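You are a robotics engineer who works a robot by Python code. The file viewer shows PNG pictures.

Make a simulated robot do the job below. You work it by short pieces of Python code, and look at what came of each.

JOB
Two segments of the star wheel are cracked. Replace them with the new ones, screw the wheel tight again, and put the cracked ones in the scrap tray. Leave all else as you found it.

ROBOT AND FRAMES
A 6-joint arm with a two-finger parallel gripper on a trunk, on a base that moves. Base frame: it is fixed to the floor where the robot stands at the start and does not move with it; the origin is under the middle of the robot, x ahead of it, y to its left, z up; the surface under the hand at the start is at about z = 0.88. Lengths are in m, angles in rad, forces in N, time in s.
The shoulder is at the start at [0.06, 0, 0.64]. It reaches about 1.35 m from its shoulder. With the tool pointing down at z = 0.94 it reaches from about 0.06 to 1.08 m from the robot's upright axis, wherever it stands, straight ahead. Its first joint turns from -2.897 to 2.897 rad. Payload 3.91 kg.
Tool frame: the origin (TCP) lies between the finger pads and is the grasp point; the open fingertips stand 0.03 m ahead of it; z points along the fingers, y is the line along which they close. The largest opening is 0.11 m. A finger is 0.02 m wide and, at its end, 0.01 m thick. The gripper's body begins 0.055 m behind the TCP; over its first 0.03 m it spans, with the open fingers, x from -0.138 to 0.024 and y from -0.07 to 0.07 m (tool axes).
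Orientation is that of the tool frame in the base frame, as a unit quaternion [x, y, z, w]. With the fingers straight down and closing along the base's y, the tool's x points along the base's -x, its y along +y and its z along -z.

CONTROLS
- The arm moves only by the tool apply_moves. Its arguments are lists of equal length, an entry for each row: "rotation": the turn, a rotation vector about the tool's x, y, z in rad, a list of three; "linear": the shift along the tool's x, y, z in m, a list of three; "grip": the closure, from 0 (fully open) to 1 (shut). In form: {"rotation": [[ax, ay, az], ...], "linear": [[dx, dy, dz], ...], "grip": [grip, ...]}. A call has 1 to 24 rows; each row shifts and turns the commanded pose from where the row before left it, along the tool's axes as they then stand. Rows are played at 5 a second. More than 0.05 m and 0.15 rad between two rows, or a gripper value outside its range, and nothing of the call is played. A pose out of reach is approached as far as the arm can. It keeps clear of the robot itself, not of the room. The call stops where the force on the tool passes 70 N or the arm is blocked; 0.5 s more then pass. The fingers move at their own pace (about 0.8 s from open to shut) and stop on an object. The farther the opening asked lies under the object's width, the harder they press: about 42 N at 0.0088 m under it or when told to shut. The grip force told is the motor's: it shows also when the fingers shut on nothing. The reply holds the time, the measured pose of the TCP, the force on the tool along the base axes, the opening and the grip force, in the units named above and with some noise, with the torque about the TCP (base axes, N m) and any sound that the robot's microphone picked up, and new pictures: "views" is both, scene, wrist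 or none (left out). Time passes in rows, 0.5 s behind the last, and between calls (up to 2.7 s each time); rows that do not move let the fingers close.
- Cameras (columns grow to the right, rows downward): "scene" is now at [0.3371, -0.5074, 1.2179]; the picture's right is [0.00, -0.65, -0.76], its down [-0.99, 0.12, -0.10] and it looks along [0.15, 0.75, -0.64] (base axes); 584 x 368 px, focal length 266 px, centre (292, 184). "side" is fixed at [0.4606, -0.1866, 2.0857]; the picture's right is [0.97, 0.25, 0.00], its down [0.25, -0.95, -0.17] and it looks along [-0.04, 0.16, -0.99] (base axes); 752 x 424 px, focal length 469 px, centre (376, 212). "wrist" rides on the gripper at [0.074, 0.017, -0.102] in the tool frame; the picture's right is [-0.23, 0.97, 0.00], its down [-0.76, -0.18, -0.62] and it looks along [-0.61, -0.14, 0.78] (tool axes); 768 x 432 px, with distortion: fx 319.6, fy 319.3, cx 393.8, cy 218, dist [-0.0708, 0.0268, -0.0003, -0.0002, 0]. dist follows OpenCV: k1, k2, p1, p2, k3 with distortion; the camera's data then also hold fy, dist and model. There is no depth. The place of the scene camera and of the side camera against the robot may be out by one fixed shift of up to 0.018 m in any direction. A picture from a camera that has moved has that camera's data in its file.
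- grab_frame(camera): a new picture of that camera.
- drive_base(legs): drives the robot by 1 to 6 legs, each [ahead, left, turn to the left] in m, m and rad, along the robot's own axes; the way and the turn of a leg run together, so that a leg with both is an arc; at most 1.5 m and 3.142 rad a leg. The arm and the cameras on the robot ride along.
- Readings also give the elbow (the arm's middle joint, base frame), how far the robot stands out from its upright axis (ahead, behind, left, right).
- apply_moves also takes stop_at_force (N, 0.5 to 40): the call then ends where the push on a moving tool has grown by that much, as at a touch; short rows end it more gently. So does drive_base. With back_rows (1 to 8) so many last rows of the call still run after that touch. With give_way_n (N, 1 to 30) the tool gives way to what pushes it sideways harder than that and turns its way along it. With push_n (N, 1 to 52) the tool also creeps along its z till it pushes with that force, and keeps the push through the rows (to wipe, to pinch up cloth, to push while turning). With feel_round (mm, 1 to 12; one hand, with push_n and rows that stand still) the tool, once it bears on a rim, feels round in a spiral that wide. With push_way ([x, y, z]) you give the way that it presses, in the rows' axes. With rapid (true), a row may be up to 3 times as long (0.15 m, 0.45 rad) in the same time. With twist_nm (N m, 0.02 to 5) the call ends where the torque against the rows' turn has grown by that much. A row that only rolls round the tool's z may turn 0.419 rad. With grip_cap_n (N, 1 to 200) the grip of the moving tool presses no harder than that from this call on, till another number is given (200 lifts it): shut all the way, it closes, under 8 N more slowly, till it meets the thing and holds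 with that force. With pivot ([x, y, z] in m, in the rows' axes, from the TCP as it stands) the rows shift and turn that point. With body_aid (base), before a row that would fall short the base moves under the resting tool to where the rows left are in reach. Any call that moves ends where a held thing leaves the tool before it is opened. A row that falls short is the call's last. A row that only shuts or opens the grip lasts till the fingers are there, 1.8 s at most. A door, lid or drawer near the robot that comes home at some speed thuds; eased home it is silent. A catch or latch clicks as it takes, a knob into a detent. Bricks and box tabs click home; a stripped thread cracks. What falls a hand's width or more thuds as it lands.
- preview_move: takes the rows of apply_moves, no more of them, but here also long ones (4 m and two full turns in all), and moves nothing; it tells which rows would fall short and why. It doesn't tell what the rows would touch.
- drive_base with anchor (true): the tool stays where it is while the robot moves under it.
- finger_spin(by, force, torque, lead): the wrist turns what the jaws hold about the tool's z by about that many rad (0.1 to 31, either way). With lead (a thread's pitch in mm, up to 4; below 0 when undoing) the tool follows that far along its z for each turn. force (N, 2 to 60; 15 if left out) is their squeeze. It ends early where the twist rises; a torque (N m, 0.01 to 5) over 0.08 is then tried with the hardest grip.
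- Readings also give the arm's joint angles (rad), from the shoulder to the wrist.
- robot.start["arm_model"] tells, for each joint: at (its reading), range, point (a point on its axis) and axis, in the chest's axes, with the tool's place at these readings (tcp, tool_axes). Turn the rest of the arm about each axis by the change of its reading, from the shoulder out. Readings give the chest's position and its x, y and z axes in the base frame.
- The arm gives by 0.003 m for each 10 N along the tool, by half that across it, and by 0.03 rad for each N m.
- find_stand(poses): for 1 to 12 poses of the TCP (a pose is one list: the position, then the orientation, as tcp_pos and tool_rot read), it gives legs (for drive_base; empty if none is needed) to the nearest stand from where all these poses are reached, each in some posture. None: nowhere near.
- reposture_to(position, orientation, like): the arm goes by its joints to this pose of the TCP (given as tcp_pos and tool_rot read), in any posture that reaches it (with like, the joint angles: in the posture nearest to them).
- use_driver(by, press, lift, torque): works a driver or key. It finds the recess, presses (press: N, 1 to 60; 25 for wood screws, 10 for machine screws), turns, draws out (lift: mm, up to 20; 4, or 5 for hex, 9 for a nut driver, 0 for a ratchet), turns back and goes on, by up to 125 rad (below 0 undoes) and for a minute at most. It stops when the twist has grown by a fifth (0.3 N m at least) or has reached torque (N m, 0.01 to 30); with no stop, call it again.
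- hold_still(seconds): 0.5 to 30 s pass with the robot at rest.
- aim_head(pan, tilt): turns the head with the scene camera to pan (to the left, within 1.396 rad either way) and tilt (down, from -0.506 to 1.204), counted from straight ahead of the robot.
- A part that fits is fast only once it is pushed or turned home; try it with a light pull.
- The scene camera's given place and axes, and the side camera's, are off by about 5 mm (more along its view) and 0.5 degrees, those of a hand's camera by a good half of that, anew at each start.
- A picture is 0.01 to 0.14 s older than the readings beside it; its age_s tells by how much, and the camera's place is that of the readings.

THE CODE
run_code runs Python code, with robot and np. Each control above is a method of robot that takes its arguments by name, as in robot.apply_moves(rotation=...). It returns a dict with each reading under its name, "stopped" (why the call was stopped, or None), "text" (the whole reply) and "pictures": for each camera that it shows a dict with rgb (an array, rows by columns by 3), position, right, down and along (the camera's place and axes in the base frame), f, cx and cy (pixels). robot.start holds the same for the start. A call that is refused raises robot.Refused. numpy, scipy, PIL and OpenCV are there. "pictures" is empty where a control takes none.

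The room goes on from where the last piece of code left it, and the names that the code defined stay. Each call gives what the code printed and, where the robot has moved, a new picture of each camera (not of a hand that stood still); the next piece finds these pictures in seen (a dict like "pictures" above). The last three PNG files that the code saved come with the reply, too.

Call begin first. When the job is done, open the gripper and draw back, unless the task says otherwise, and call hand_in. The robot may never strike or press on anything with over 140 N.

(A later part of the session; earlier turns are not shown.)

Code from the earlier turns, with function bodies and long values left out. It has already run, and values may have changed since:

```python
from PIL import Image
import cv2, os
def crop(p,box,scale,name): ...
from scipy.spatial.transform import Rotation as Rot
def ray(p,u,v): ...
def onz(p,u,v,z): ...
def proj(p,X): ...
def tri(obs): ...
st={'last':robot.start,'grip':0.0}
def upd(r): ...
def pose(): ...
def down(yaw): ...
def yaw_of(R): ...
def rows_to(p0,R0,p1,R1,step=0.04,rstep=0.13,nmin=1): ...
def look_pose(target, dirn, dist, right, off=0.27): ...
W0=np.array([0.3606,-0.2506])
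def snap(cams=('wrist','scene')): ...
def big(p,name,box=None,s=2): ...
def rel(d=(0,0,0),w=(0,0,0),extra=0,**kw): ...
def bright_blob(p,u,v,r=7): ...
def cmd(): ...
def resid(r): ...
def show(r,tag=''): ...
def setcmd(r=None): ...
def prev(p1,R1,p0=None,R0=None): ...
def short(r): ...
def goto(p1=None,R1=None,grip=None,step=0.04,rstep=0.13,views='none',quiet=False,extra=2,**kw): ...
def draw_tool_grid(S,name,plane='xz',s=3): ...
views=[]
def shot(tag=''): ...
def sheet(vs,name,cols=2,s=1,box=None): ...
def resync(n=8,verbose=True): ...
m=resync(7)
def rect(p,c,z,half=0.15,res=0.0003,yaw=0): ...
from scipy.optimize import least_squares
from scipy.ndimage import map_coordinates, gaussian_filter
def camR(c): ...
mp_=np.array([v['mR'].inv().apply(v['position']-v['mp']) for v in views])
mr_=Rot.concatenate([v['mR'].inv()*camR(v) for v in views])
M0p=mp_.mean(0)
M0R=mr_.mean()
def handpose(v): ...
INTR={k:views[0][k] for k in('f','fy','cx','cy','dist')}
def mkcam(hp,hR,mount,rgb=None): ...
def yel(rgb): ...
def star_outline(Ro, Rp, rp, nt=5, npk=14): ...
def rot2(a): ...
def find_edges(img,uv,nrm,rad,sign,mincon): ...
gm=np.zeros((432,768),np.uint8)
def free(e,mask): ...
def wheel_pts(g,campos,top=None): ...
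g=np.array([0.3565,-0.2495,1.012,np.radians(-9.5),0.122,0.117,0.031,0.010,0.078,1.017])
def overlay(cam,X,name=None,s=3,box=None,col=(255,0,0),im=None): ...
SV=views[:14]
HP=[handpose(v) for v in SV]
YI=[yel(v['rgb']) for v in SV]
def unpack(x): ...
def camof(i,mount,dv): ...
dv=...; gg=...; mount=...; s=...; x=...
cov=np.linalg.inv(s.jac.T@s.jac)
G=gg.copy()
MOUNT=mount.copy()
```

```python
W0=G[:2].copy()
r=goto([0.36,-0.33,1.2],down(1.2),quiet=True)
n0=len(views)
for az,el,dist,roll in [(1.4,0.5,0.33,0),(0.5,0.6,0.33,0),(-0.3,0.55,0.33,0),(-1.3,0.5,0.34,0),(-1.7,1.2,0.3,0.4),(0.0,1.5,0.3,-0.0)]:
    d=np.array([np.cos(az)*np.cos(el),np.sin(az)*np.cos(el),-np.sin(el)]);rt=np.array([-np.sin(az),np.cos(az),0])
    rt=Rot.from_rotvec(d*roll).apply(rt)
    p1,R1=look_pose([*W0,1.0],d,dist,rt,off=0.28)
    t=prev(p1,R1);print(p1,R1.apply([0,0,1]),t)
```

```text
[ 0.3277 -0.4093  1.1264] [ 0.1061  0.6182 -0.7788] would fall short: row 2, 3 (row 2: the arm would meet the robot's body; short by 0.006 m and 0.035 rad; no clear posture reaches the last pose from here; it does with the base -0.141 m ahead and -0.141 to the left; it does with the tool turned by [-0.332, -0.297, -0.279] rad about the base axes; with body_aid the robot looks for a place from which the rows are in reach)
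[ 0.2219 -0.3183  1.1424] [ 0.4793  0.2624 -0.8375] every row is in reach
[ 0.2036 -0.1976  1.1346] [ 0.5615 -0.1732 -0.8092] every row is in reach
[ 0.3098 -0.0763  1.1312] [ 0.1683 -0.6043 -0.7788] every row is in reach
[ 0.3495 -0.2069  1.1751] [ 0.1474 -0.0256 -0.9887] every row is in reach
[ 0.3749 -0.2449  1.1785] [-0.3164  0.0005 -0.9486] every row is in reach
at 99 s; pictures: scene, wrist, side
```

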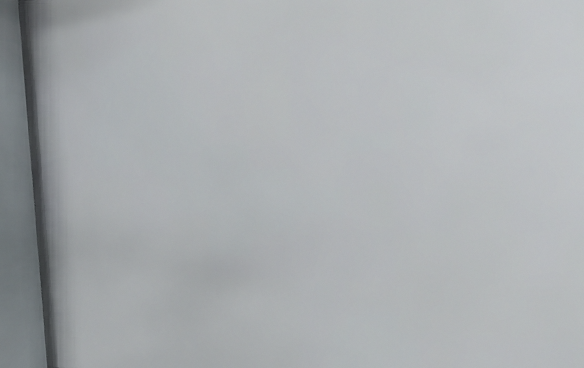

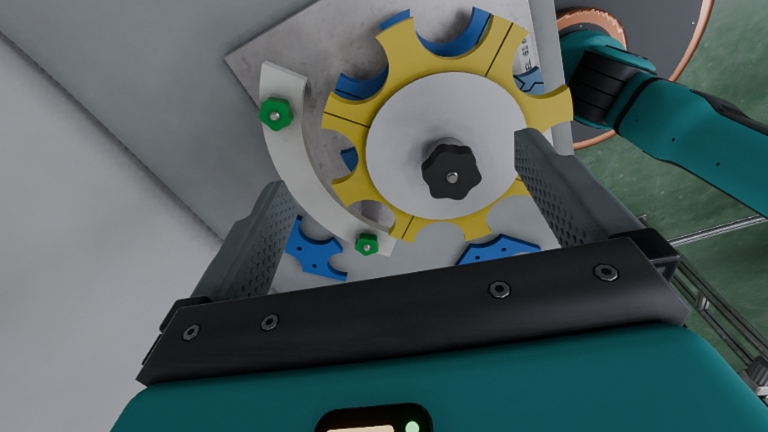

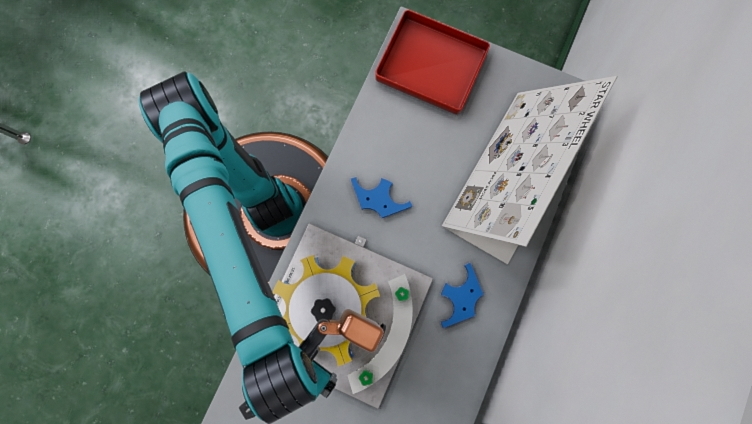

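```python
for az,el,dist,roll in [(0.9,0.8,0.32,0),(0.0,1.5,0.3,0.0),(-1.7,1.2,0.3,0.4),(-1.4,0.55,0.34,0),(-2.2,0.7,0.33,0)]:
    d=np.array([np.cos(az)*np.cos(el),np.sin(az)*np.cos(el),-np.sin(el)]);rt=np.array([-np.sin(az),np.cos(az),0])
    rt=Rot.from_rotvec(d*roll).apply(rt)
    p1,R1=look_pose([*W0,1.0],d,dist,rt,off=0.28)
    t=prev(p1,R1)
    if 'every row' not in t: print(t);continue
    r=goto(p1,R1);shot('survey');print(r['elbow'])
def fit_survey(SV,g0,m0):
    HP=[handpose(v) for v in SV];YI=[yel(v['rgb']) for v in SV]
    camof=lambda i,mount,dv: mkcam(HP[i][0]+dv[i,:3],Rot.from_rotvec(dv[i,3:])*HP[i][1],mount,SV[i]['rgb'])
    x=np.r_[g0,m0,np.zeros(6*len(SV))]
    for it,rad in enumerate([5,3,2]):
        gg,mount,dv=unpack(x);M=[]
        for i in range(len(SV)):
            cam=camof(i,mount,dv);X,N,top,isd=wheel_pts(gg,cam['position'])
            uv=proj(cam,X);T=np.c_[-N[:,1],N[:,0],N[:,2]];t=proj(cam,X+1e-4*T)-uv;nn=np.c_[t[:,1],-t[:,0]];nn/=np.linalg.norm(nn,axis=1)[:,None]
            nn*=np.sign(((proj(cam,X+1e-4*N)-uv)*nn).sum(1))[:,None];nn[isd]*=-1
            e,ok=find_edges(YI[i],uv,nn,rad,-1,20);ok&=free(e,gm)&free(uv,gm)&(top|~isd);M.append((e,nn,ok,top))
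        def f(x):
            gg,mount,dv=unpack(x);out=[]
            for i,(e,nn,ok,top) in enumerate(M):
                cam=camof(i,mount,dv);X=wheel_pts(gg,None,top)[0]
                d=((proj(cam,X[ok])-e[ok])*nn[ok]).sum(1)/0.3
                out.append(np.sign(d)*np.sqrt(2*np.log1p(d*d/2)))
            out+=[(dv[:,:3]/0.0005).ravel(),(dv[:,3:]/0.001).ravel(),mount[:3]/0.004,mount[3:]/0.007]
            return np.concatenate(out)
        s=least_squares(f,x,x_scale=1e-3,max_nfev=10);x=s.x
        gg,mount,dv=unpack(x);print(it,sum(m[2].sum() for m in M),round(s.cost),gg,mount*1000)
    cov=np.linalg.inv(s.jac.T@s.jac);print('sd',np.sqrt(np.diag(cov))[:16]*1000)
    print((dv[14:]*1000).round(1))
    return gg,mount,[camof(i,mount,dv) for i in range(len(SV))]
G,MOUNT,CAMS=fit_survey(views,G,MOUNT)
tc=mkcam(np.zeros(3),Rot.identity(),MOUNT,views[0]['rgb'])
F=np.array([[sx*0.01,sy*0.055,z] for sx in(-1,1) for sy in(-1,1) for z in(0.03,0.0,-0.03)]);print(proj(tc,F).round(1))
overlay(tc,F,'a.png',3,(170,100,660,310))
sheet(views[14:],'b.png',3,1,(130,0,660,300))
```

```text
t 100.2 p [ 0.2847 -0.3368  1.1612] yaw 1.117 dp [-0.  -1.9 -1.6] dr [1. 1. 2.] F [-0.68, 0.24, -0.25] T [-0.01, 0.01, 0.02] w 0.1101 gf 0.0 
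[0.0169, 0.094, 1.2255]
 t 103.5 p [ 0.3735 -0.2447  1.1771] yaw 0.223 dp [-1.4  0.2 -1.4] dr [-2. -5.  4.] F [0.23, 0.2, -0.06] T [-0.06, 0.0, 0.0] w 0.1101 gf 0.0 
[-0.0087, 0.0488, 1.2286]
 t 108.4 p [ 0.3495 -0.2071  1.174 ] yaw -1.839 dp [ 0.  -0.2 -1.1] dr [3. 3. 4.] F [0.07, 0.4, -0.01] T [0.02, -0.01, 0.0] w 0.1101 gf 0.0 
[-0.0906, 0.1195, 1.2034]
 t 111.6 p [ 0.3272 -0.0799  1.1373] yaw -1.213 dp [-0.9 -0.7 -2.5] dr [ 0. -3. -1.] F [0.15, 0.6, -0.29] T [0.01, 0.01, 0.01] w 0.1101 gf 0.1 
[-0.218, -0.0431, 1.1644]
 t 114.8 p [ 0.4373 -0.1338  1.1561] yaw -1.993 dp [-0.6  0.1 -0.9] dr [-0.  0.  2.] F [0.02, 0.03, 0.12] T [-0.02, 0.02, 0.0] w 0.1101 gf 0.2 
[-0.0445, 0.0149, 1.2261]
0 2879 568 [ 0.3563 -0.2452  1.0109 -0.1683  0.125   0.1202  0.0318  0.0117  0.0803  1.0167] [ 3.7775 -1.0169 -3.2296  4.1035  1.2159  3.2581]
1 2875 523 [ 0.3563 -0.2452  1.0109 -0.1684  0.125   0.1202  0.0318  0.0117  0.0803  1.0167] [ 3.7701 -0.9988 -3.2123  4.1485  1.1173  3.3574]
2 2871 508 [ 0.3563 -0.2452  1.0109 -0.1684  0.125   0.1202  0.0318  0.0117  0.0803  1.0167] [ 3.7698 -1.0012 -3.2139  4.1488  1.1293  3.344 ]
sd [0.1237 0.1246 0.5837 1.3307 0.2824 0.2724 0.0753 0.0726 0.1832 0.5878 0.3246 0.2548 0.8918 0.3752 0.9718 0.9927]
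[[ 0.1  0.   0.1 -0.1 -0.3  0.2]
 [ 0.   0.  -0.2 -0.2  0.  -0.3]
 [-0.2 -0.3  0.1 -0.4  0.4  0.1]
 [ 0.  -0.1  0.3  0.6  0.7 -0.3]
 [ 0.6 -0.3 -0.7 -0.2 -1.9  0.5]]
[[300.7 210.9]
 [286.  250.4]
 [266.3 304.5]
 [512.7 169.1]
 [534.2 205.6]
 [564.4 257.8]
 [284.5 179.5]
 [265.6 217. ]
 [239.3 270.1]
 [512.3 131. ]
 [536.1 163.5]
 [571.  212.1]]
at 115 s; pictures: scene, wrist, side, a.png, b.png
```

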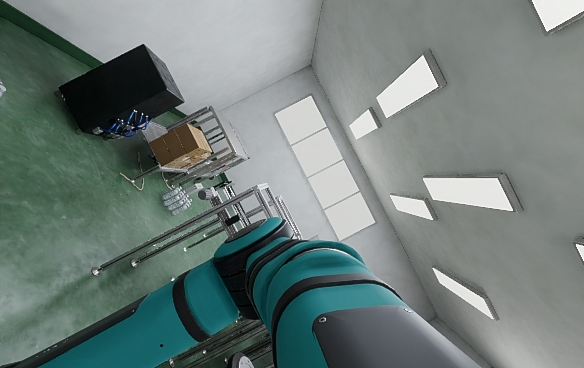

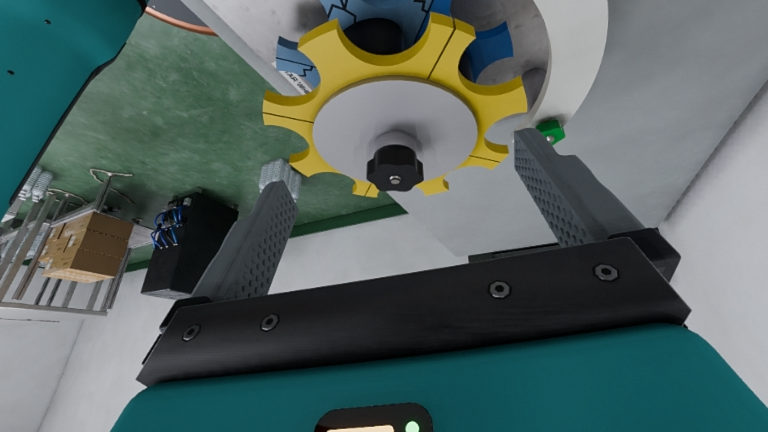

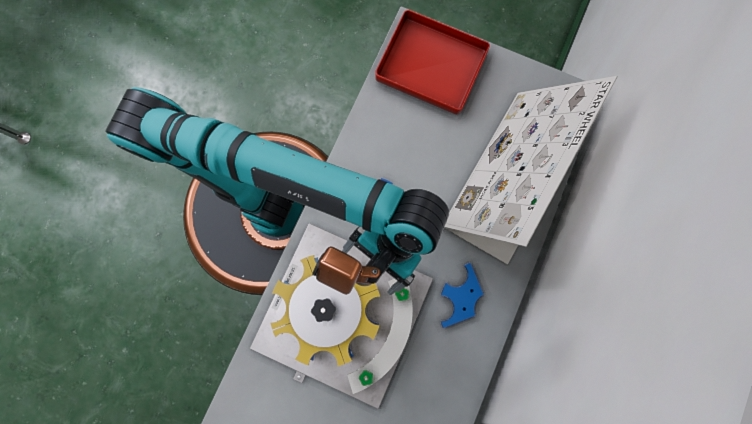

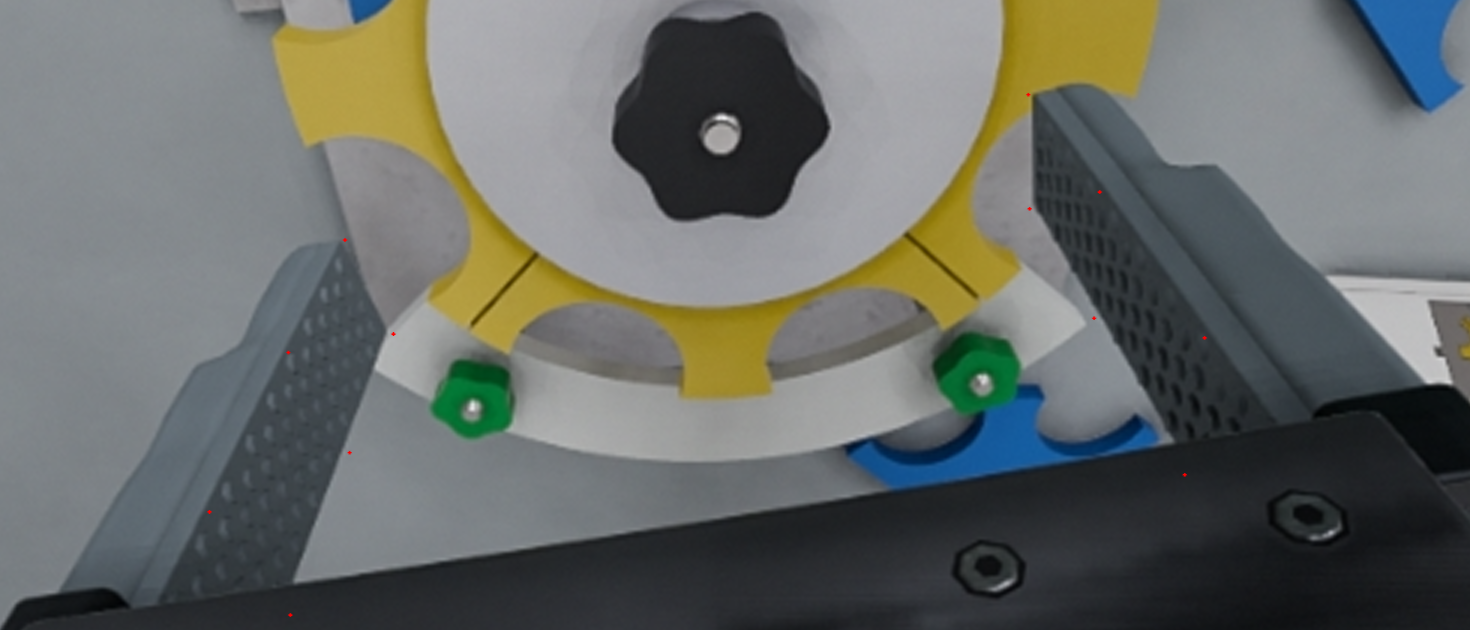

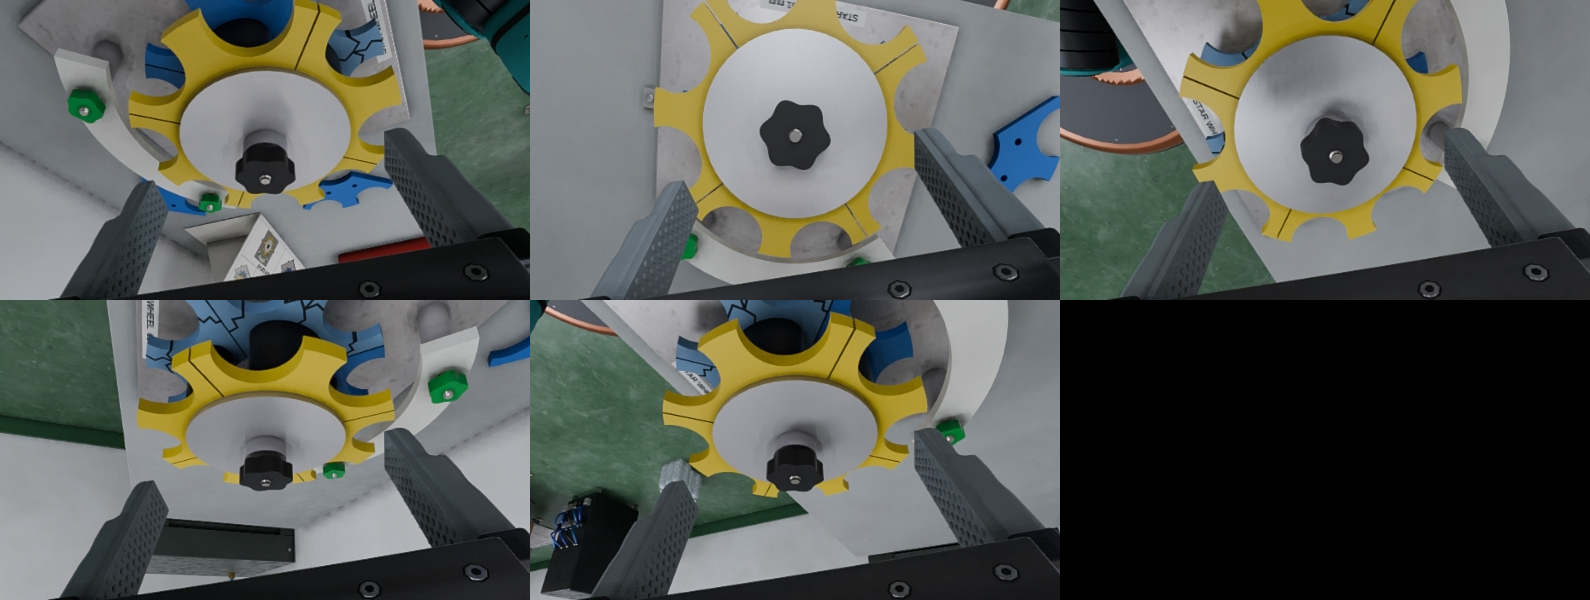

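```python
def axis_grid(cam,name,box,s=6):
    im=cv2.resize(cam['rgb'],None,fx=s,fy=s,interpolation=cv2.INTER_CUBIC)
    r=np.array(cam['right']);r[2]=0;r/=np.linalg.norm(r)
    for z in np.arange(1.01,1.0751,0.005):
        X=np.array([np.r_[W0,z]+r*k for k in(-0.03,-0.02,0,0.02,0.03)])
        overlay(cam,X,s=s,im=im,col=(255,0,0) if round(z*1000)%10==0 else (0,255,255))
        u=(proj(cam,X[-1])[0]+0.5)*s
        if round(z*1000)%10==0: cv2.putText(im,'%.2f'%z,(int(u[0])+8,int(u[1])+4),0,0.5,(255,0,0),1)
    Image.fromarray(im).crop([b*s for b in box]).save(name)
axis_grid(CAMS[17],'a.png',(330,110,470,210),8)
obs=[]
for c in CAMS:
    u=proj(c,[*W0,1.064])[0];obs.append((c,*bright_blob(c,*u,r=8)))
print(tri(obs))
Image.fromarray(rect(CAMS[15],W0,1.060,0.05,0.000125)).save('b.png')
P_,N_=star_outline(0.125,0.120,0.032);P_=P_@rot2(G[3]).T+W0
im=None
for z,col in [(0.9385,(255,0,0)),(0.9265,(0,255,0))]:
    im=overlay(CAMS[14],np.c_[P_,np.full(len(P_),z)],'c.png',4,(220,0,560,200),col,im)
```

```text
(array([ 0.3557, -0.2451,  1.0608]), [0.0003, 0.0006, 0.0009, 0.0004, 0.0018, 0.0011, 0.0012, 0.0013, 0.0021, 0.0013, 0.0004, 0.0007, 0.0012, 0.0012, 0.0018, 0.0003, 0.0018, 0.0061, 0.0044])
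at 115 s; pictures: a.png, b.png, c.png
```

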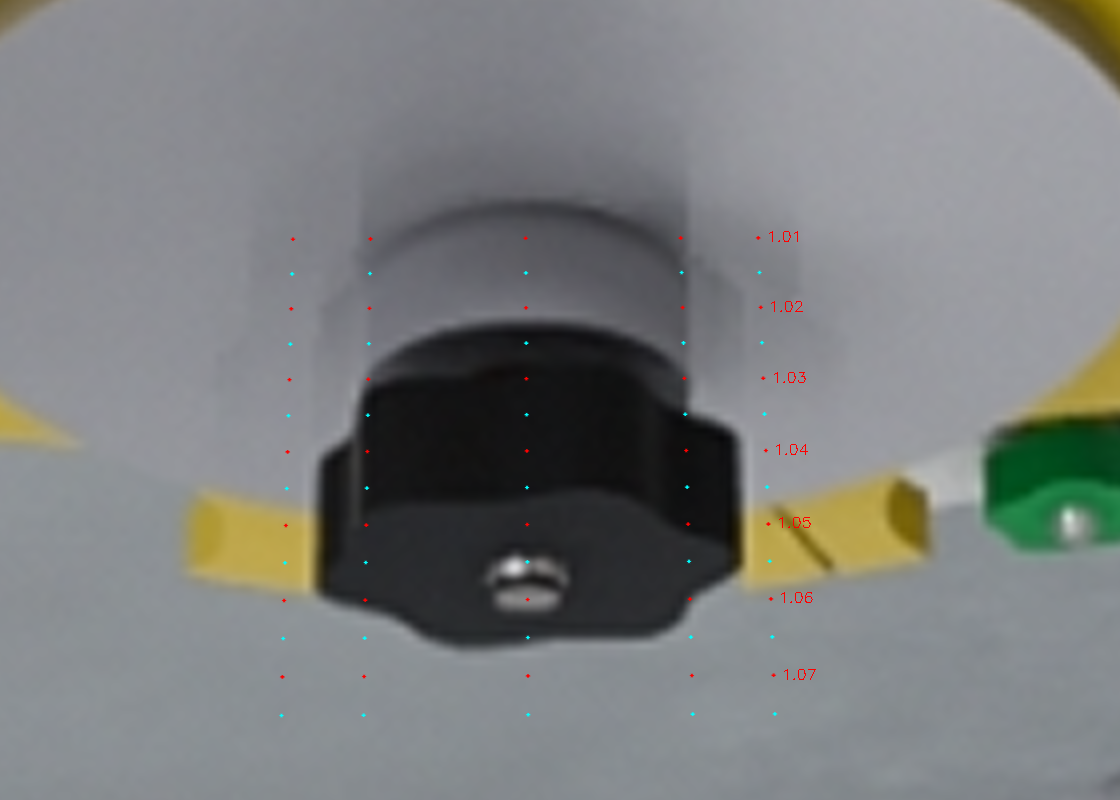

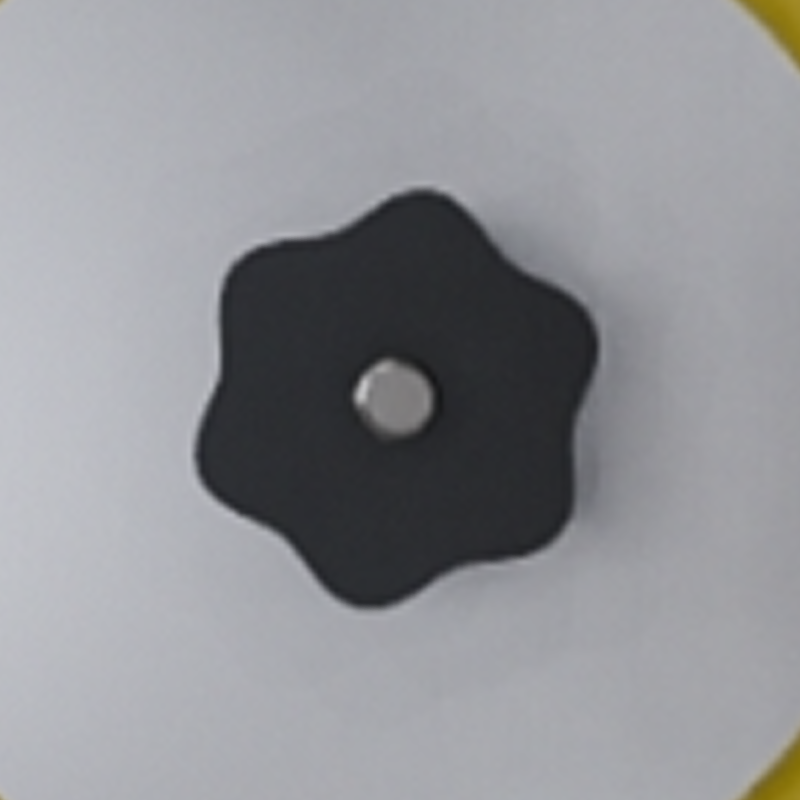

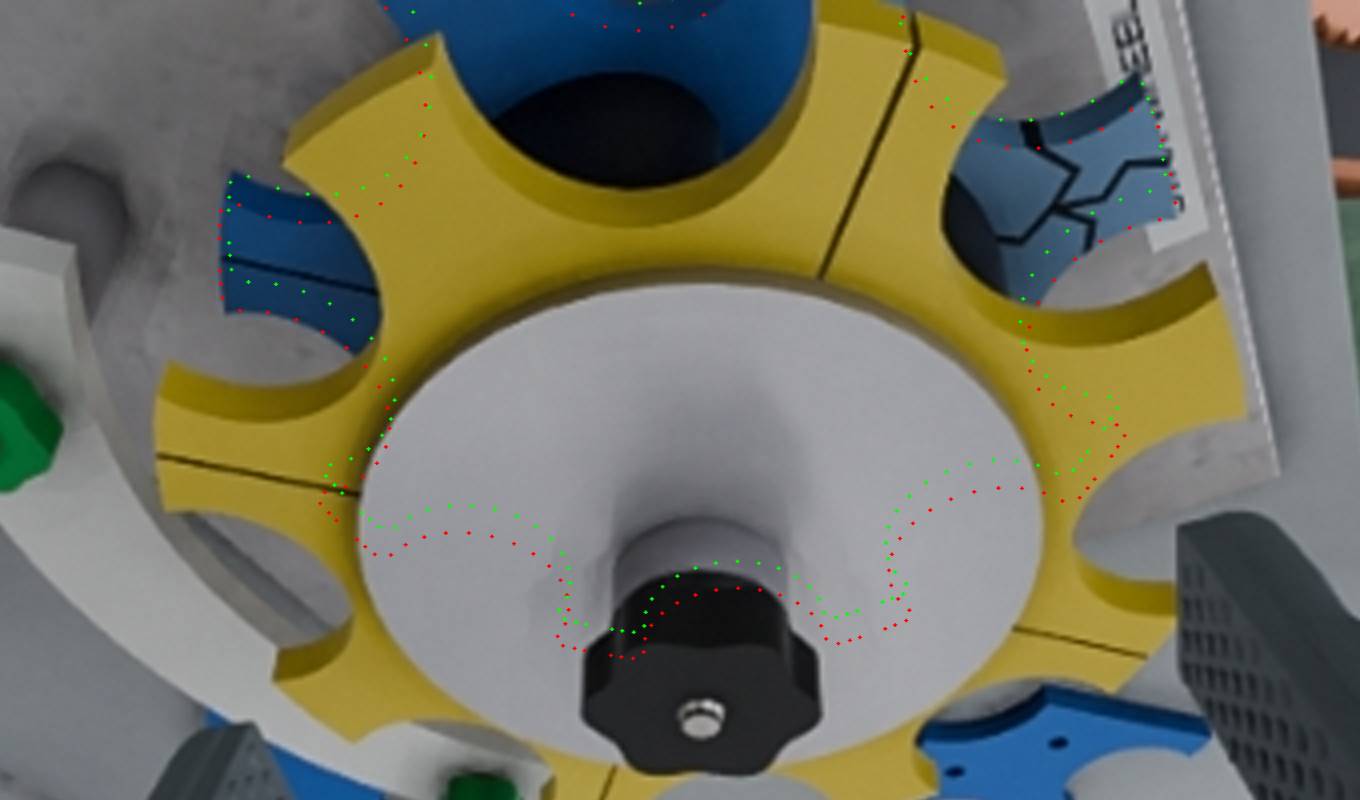

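```python
TH0=G[3];ZY=G[2];ZD=G[9];ZB=ZY-0.072
def img_normals(cam,X,N):
    uv=proj(cam,X);T=np.cross(N,[0,0,1.]) if N.shape[1]==3 else None
    t=proj(cam,X+1e-4*T)-uv;nn=np.c_[t[:,1],-t[:,0]];nn/=np.linalg.norm(nn,axis=1)[:,None]+1e-12
    nn*=np.sign(((proj(cam,X+1e-4*N)-uv)*nn).sum(1))[:,None];return uv,nn
def rob(d): return np.sign(d)*np.sqrt(2*np.log1p(d*d/2))
def localize(v,disc=True,mask=None,name=None):
    hp,hR=handpose(v);x=np.zeros(6);Y=yel(v['rgb']);mask=gm if mask is None else mask
    cf=lambda x:mkcam(hp+x[:3],Rot.from_rotvec(x[3:])*hR,MOUNT,v['rgb'])
    for rad in(6,3,2):
        cam=cf(x);X,N,top,isd=wheel_pts(G,cam['position']);uv,nn=img_normals(cam,X,N);nn[isd]*=-1
        e,ok=find_edges(Y,uv,nn,rad,-1,20);ok&=free(e,mask)&free(uv,mask)&((top&disc)|~isd)
        f=lambda x:np.r_[rob(((proj(cf(x),X[ok])-e[ok])*nn[ok]).sum(1)/0.4),x[:3]/0.0006,x[3:]/0.0012]
        x=least_squares(f,x,x_scale=1e-3).x
    p,R=hp+x[:3],Rot.from_rotvec(x[3:])*hR
    print('loc n',ok.sum(),'true-cmd',((p-v['cp'])*1000).round(2),((R*v['cR'].inv()).as_rotvec()*1000).round(1),'vs readings',(x*1000).round(1))
    if name: overlay(cf(x),X[ok],name,2)
    return p,R
def adopt(p,R): st['cp']=np.array(p,float);st['cR']=R;st['res']=[]
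def force(n=4):
    r=upd(robot.apply_moves(rotation=[[0,0,0]]*n,linear=[[0,0,0]]*n,grip=[st['grip']]*n,views='none'))
    return np.array(r['mean force'])
def creep(d,nmax,fmax,F0=None,verbose=True,w=None):
    # step by d (base frame) until the force has changed by fmax
    if F0 is None: F0=force(6)
    for i in range(nmax):
        p,R=cmd();r=goto(p+np.array(d),quiet=True,extra=4);F=np.array(r['mean force'])-F0
        if verbose: print('  z %.4f'%st['cp'][2],'read',r['tcp_pos'],'dF',F.round(1),'T',r['torque'],'w',r['grip_width'])
        if np.linalg.norm(F)>fmax or r['stopped']: return True,F
    return False,F
yk=np.radians(-7.3-90)   # closing line across two valleys
r=goto([0.40,-0.18,1.18],down(yk),quiet=True)
r=goto([*W0,1.15],down(yk));v=shot();adopt(*localize(v))
r=goto([*W0,1.10],down(yk));v=shot();adopt(*localize(v))
r=goto([*W0,1.054],down(yk),step=0.01);v=shot();localize(v,name='a.png')
creep([0,0,-0.001],14,5)
r=goto([*W0,1.069],down(yk),step=0.01)
```

```text
t 117.9 p [ 0.3561 -0.2429  1.1496] yaw -1.702 dp [-0.2  2.4 -0.4] dr [ 6. -0. -4.] F [-0.77, -1.63, -0.34] T [-0.03, 0.01, 0.01] w 0.1101 gf 0.1 
loc n 144 true-cmd [-0.41  0.22 -0.42] [-0.   0.8 -3. ] vs readings [ 0.2 -1.3  0.2 -1.7 -1.2 -0.7]
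 t 119.4 p [ 0.3561 -0.2459  1.0996] yaw -1.691 dp [-0.2 -0.6 -0.4] dr [2. 1. 7.] F [0.09, -0.33, -1.2] T [0.01, -0.02, -0.07] w 0.1101 gf 0.1 
loc n 129 true-cmd [-0.79 -0.41 -0.29] [0.2 0.7 5.8] vs readings [ 0.2  0.4  0.6 -1.3  0.1  0.5]
 t 121.4 p [ 0.3573 -0.244   1.0551] yaw -1.702 dp [1.  1.3 1.1] dr [-2. -4. -4.] F [-0.27, -0.16, -0.02] T [-0.02, 0.0, 0.01] w 0.1101 gf 0.0 
loc n 77 true-cmd [ 0.97 -0.1   0.39] [-1.9 -5.8 -3. ] vs readings [-0.4 -1.1 -0.6 -0.8 -0.1  0.8]
  z 1.0530 read [0.3575, -0.2462, 1.0528] dF [-0.2  0.3  0.1] T [-0.01, 0.02, 0.01] w 0.1101
  z 1.0520 read [0.3579, -0.2455, 1.0525] dF [-0.2  0.3  0.1] T [0.02, -0.01, 0.02] w 0.1101
  z 1.0510 read [0.3579, -0.2453, 1.0517] dF [ 0.1  0.1 -0.1] T [-0.01, -0.03, 0.0] w 0.1101
  z 1.0500 read [0.3576, -0.2455, 1.0492] dF [-0.2  0.6  0.1] T [-0.02, -0.01, 0.0] w 0.1101
  z 1.0490 read [0.3586, -0.2441, 1.0487] dF [-0.2  0.5  0.2] T [0.04, 0.0, 0.01] w 0.1101
  z 1.0480 read [0.3579, -0.2459, 1.0479] dF [0.1 0.3 0.1] T [-0.01, 0.0, -0.03] w 0.1101
  z 1.0470 read [0.3564, -0.2446, 1.0476] dF [0.3 0.5 1.8] T [0.05, 0.19, -0.06] w 0.1101
  z 1.0460 read [0.3564, -0.2446, 1.0476] dF [-0.1  0.8  3.1] T [0.05, 0.19, -0.02] w 0.1101
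  z 1.0450 read [0.3564, -0.2446, 1.0476] dF [0.1 0.1 5.4] T [0.01, 0.14, -0.02] w 0.1101
 t 134.2 p [ 0.3594 -0.2454  1.069 ] yaw -1.701 dp [ 3.1 -0.1  0. ] dr [-0. -6. -3.] F [0.14, -0.08, -0.01] T [0.0, 0.0, 0.02] w 0.1101 gf 0.1
at 134 s; pictures: scene, wrist, side, a.png
```

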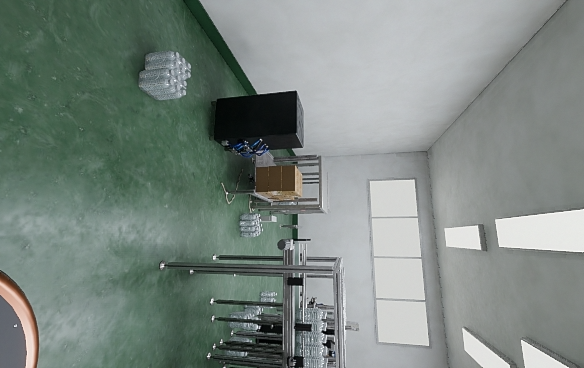

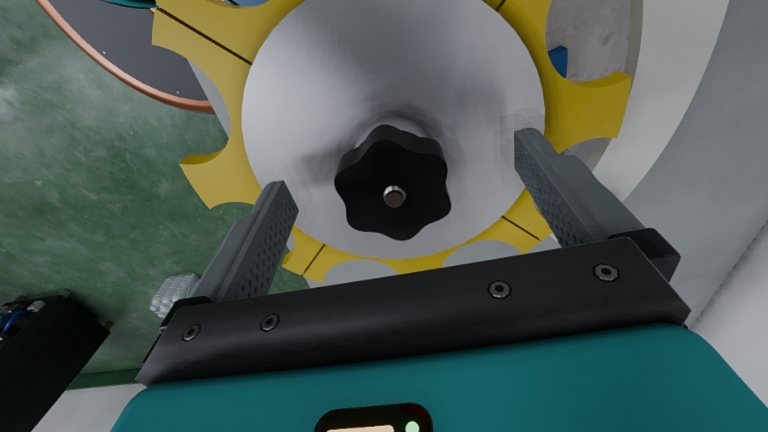

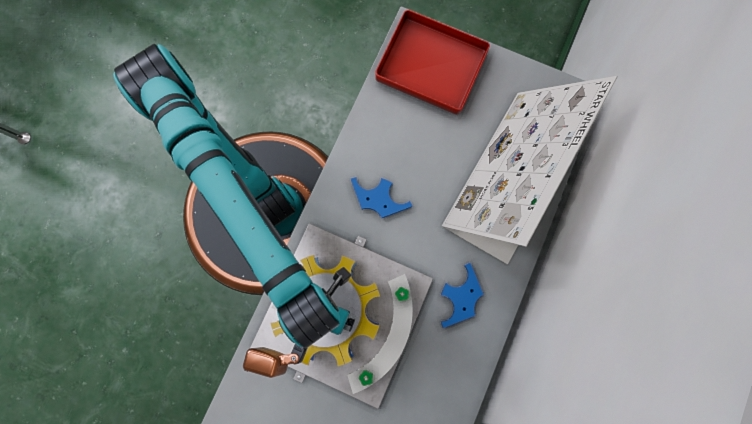

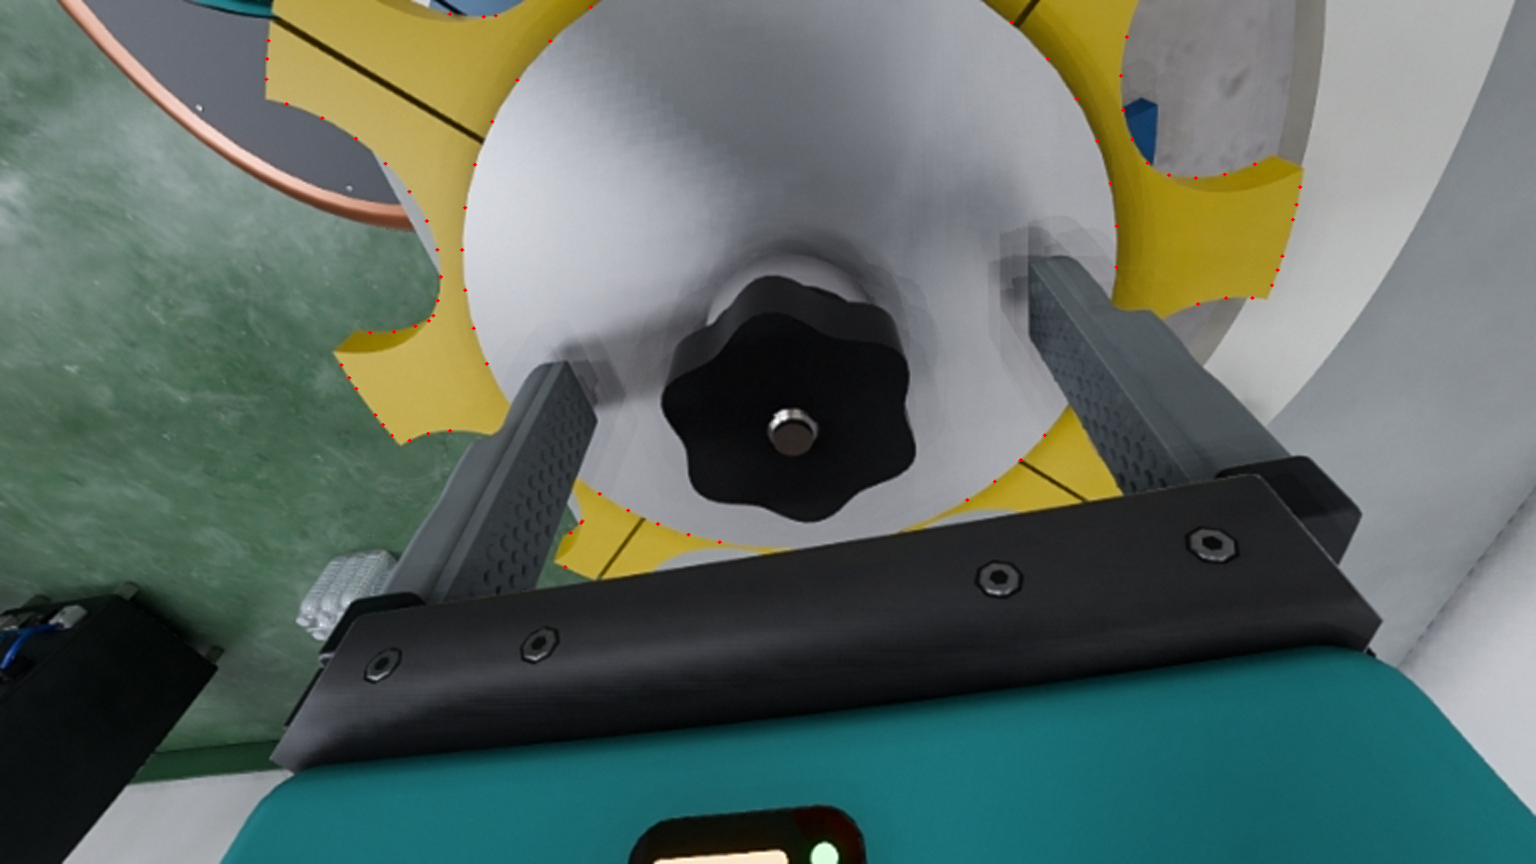

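```python
def center(target,R=None,n=3,tol=0.0003,loc=None,rotgain=0.0,**kw):
    # servo the true TCP (by vision) on the target; the estimate of the commanded pose takes up the error
    for i in range(n):
        v=shot();p,Rt=(loc or localize)(v,**kw);e=p-np.array(target)
        if R is None: R=st['cR']
        er=(Rt*R.inv()).as_rotvec()
        if np.linalg.norm(e)<tol and (rotgain==0 or np.linalg.norm(er)<0.003): break
        st['cp']=p;st['cR']=Rot.from_rotvec(er*rotgain)*R
        goto(target,R,quiet=True,extra=3)
    return p,Rt
st['cR']=Rot.from_rotvec([-0.001,-0.003,-0.001])*st['cR']
goto([*W0,1.069],down(yk),quiet=True)
center([*W0,1.069],down(yk))
F0=force(6);print(F0)
r=goto(grip=0.5,extra=3)
r=goto(grip=1.0,extra=6,views='wrist');big(r['pictures']['wrist'],'a.png',(250,60,550,290),4)
```

```text
loc n 109 true-cmd [ 1.31 -0.3   0.56] [ 0.2  3.7 -3.4] vs readings [ 0.4  0.  -0.7 -0.8 -0.7  0.2]
loc n 105 true-cmd [-0.26  0.71 -0.43] [ 0.6  3.2 -3.1] vs readings [ 0.   0.2  0.4 -1.1  0.   0.3]
loc n 104 true-cmd [ 0.18 -0.56 -0.53] [ 0.3  4.  -3.5] vs readings [ 1.2 -0.5  0.5 -1.1 -1.5 -0.2]
[-0.29 -0.3  -0.07]
 t 142.0 p [ 0.3566 -0.2461  1.0703] yaw -1.701 dp [ 0.3 -0.8  1.3] dr [ 1. -2. -3.] F [-0.13, -0.05, 0.06] T [-0.01, 0.0, -0.02] w 0.0551 gf 0.1 
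 t 143.8 p [ 0.3564 -0.2461  1.0701] yaw -1.700 dp [ 0.1 -0.8  1.1] dr [ 1. -2. -1.] F [-0.45, 0.42, 0.39] T [-0.24, -0.34, -0.06] w 0.0511 gf 42.0
at 144 s; pictures: scene, wrist, side, a.png
```

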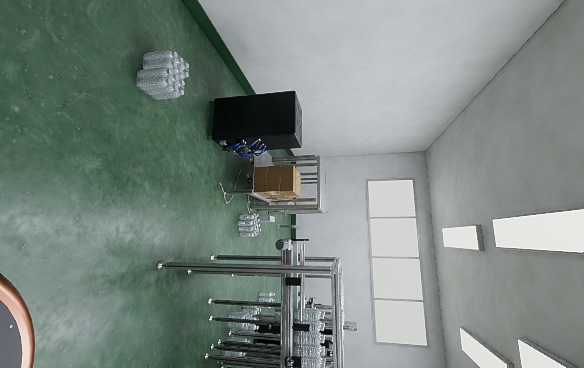

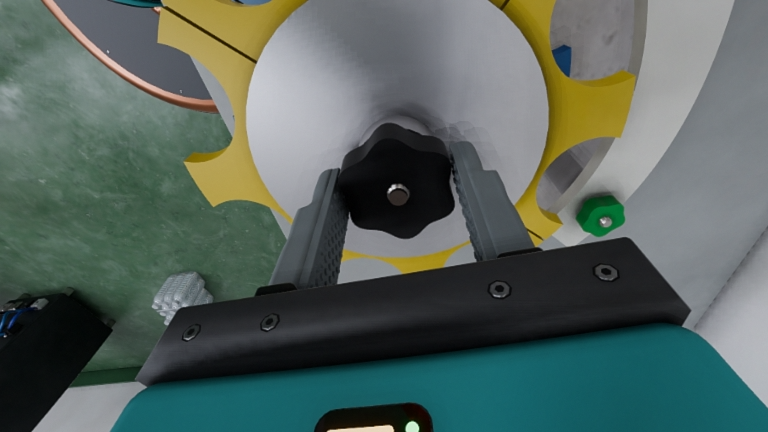

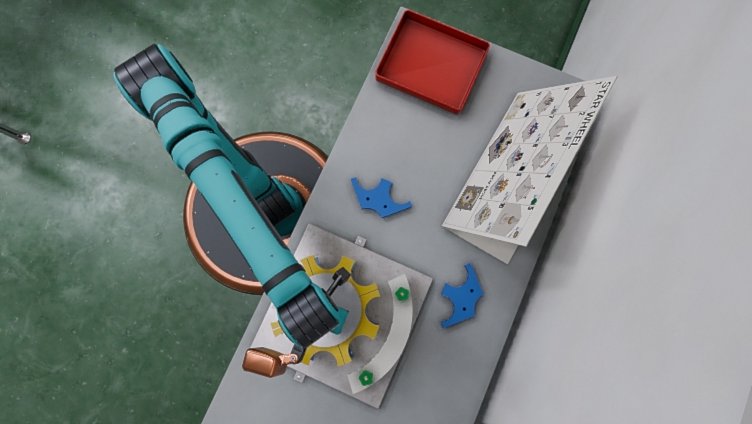

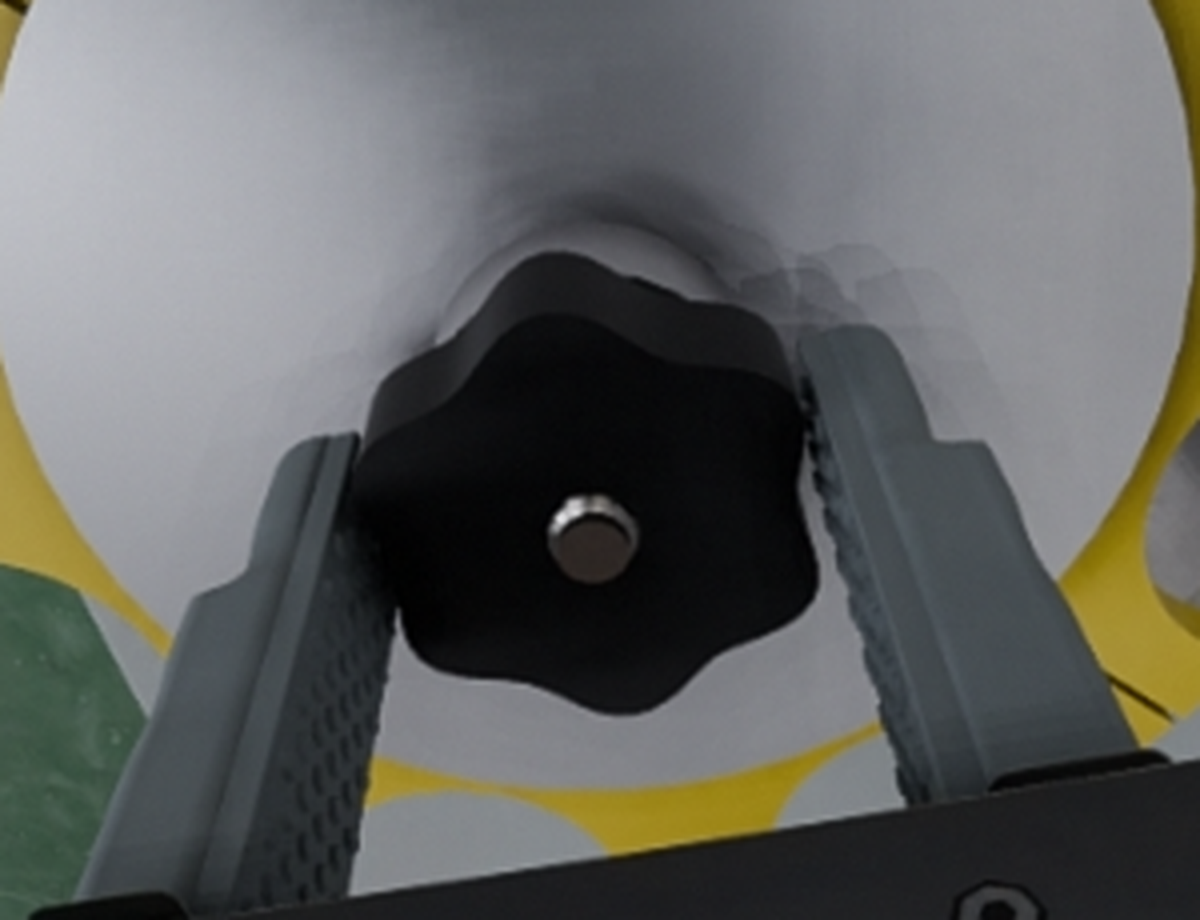

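```python
yaw=yk
for i in range(16):
    yaw+=0.015 if i<10 else 0.05
    r=goto([*W0,1.069],down(yaw),quiet=True,extra=3)
    print('%.3f'%(yaw-yk),'meas %.3f'%(yaw_of(Rot.from_quat(r['tool_rot']))-yk),r['torque'],r['mean force'],r['grip_width'],[k for k in r if 'sound' in k or 'hear' in k])
    if abs(r['torque'][2])>3: break
```

```text
0.015 meas 0.011 [0.03, 0.07, -0.03] [-1.0, 0.16, 0.28] 0.0511 []
0.030 meas 0.027 [0.05, 0.15, -0.06] [-1.2, 0.78, 0.21] 0.0511 []
0.045 meas 0.044 [0.21, 0.08, -0.06] [-0.93, 0.94, 0.14] 0.0511 []
0.060 meas 0.058 [0.09, -0.11, -0.12] [-1.02, 1.05, -0.16] 0.0511 []
0.075 meas 0.069 [-0.22, -0.19, -0.13] [-0.84, 0.94, 0.57] 0.0511 []
0.090 meas 0.085 [-0.19, -0.07, -0.07] [-1.3, 1.07, 0.01] 0.0511 []
0.105 meas 0.102 [-0.03, 0.06, -0.08] [-1.31, 1.05, 0.45] 0.0511 []
0.120 meas 0.116 [0.18, 0.06, -0.11] [-1.09, -2.37, 0.21] 0.0511 []
0.135 meas 0.130 [0.11, 0.06, -0.08] [-1.41, -3.07, -0.07] 0.0511 []
0.150 meas 0.147 [0.03, -0.1, -0.05] [-1.24, 0.29, 0.1] 0.0511 []
0.200 meas 0.198 [0.17, 0.11, -0.08] [-1.36, 1.08, -0.06] 0.0511 []
0.250 meas 0.243 [0.21, 0.11, -0.07] [-0.95, -1.27, 0.17] 0.0511 []
0.300 meas 0.296 [0.24, 0.06, -0.03] [-1.35, 1.01, 0.58] 0.0511 []
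0.350 meas 0.346 [-0.11, -0.04, -0.05] [-1.21, 1.45, -0.03] 0.0511 []
0.400 meas 0.398 [-0.16, -0.13, -0.08] [-1.35, 1.82, 0.03] 0.0511 []
0.450 meas 0.447 [0.08, -0.12, -0.09] [-0.08, -0.87, 0.22] 0.0511 []
at 158 s; pictures: scene, wrist, side
```

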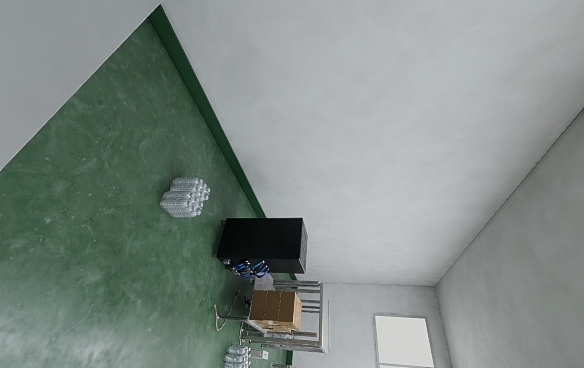

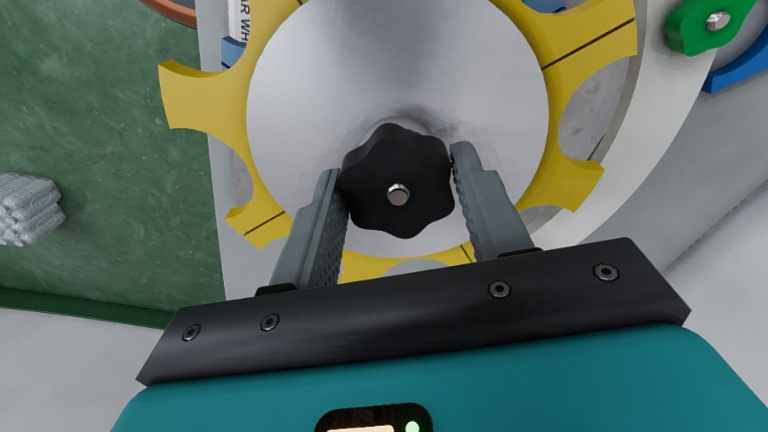

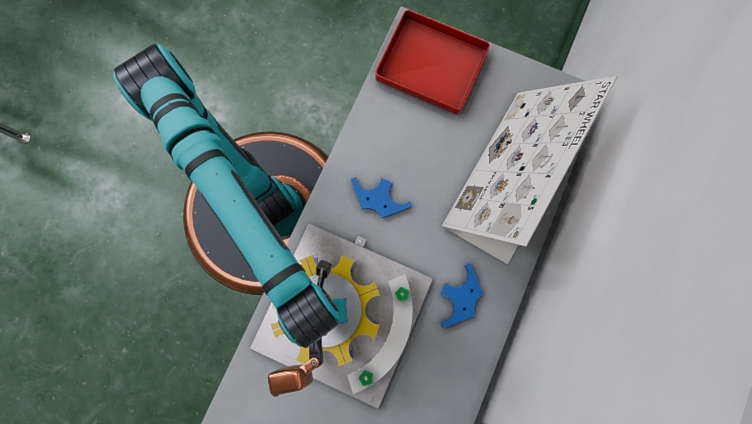

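```python
kz=1.069
for i in range(5):
    yaw=yk+0.45+(np.pi-0.45)*(i+1)/5
    r=goto([*W0,kz+0.0015*(yaw-yk)/2/np.pi],down(yaw),quiet=True,extra=4)
    print('%.3f'%(yaw-yk),'meas %.3f'%(yaw_of(Rot.from_quat(r['tool_rot']))-yk),r['tcp_pos'],r['torque'],r['mean force'],r['grip_width'])
print(r['text'])
v=shot();localize(v);big(v,'a.png',(250,60,550,290),4)
```

```text
0.988 meas 0.983 [0.3563, -0.2461, 1.0703] [-0.02, 0.13, -0.01] [-1.72, -1.56, 0.07] 0.0511
1.527 meas 1.526 [0.3563, -0.2462, 1.0705] [0.09, 0.02, -0.08] [-1.8, -1.9, 0.31] 0.0511
2.065 meas 2.062 [0.3563, -0.2462, 1.0706] [0.12, 0.0, -0.03] [-0.51, -2.28, 0.24] 0.0511
2.603 meas 2.596 [0.3563, -0.2463, 1.0707] [-0.05, -0.05, 0.01] [-2.51, -1.95, 0.32] 0.0511
3.142 meas 3.140 [0.3556, -0.2459, 1.0704] [0.07, -0.01, 0.0] [-1.24, -0.02, -0.02] 0.0511
time: 167.7
tcp_pos: [0.3556, -0.2459, 1.0704]
tool_rot: [-0.66, 0.751, -0.001, -0.002]
ft_force: [-0.3, -0.6, -0.1]
mean force: [-1.24, -0.02, -0.02]
torque: [0.07, -0.01, 0.0]
grip_width: 0.0511
grip_force: 42.0
joint angles: [0.693, -0.354, 0.0, 1.892, -0.002, 1.6, -2.135]
elbow: [-0.063, 0.1047, 1.2123]
joints allow a turn about the tool's z of: [5.061, -0.873]
robot x, y, heading: [-0.0003, -0.0009, 0.002]
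stands out: [0.458, 0.305, 0.305, 0.343]
chest position: [0.0606, -0.0009, 0.6391]
chest axes: [[1.0, 0.0, -0.0011], [0.0, 1.0, 0.0002], [0.0011, -0.0002, 1.0]]
head pan, tilt: [-1.388, -0.154]
loc n 82 true-cmd [-0.25 -0.07  0.23] [ -2.4   0.3 -11.8] vs readings [ 0.3 -0.2 -0.2  1.7 -0.5 -9.4]
at 168 s; pictures: scene, wrist, side, a.png
```

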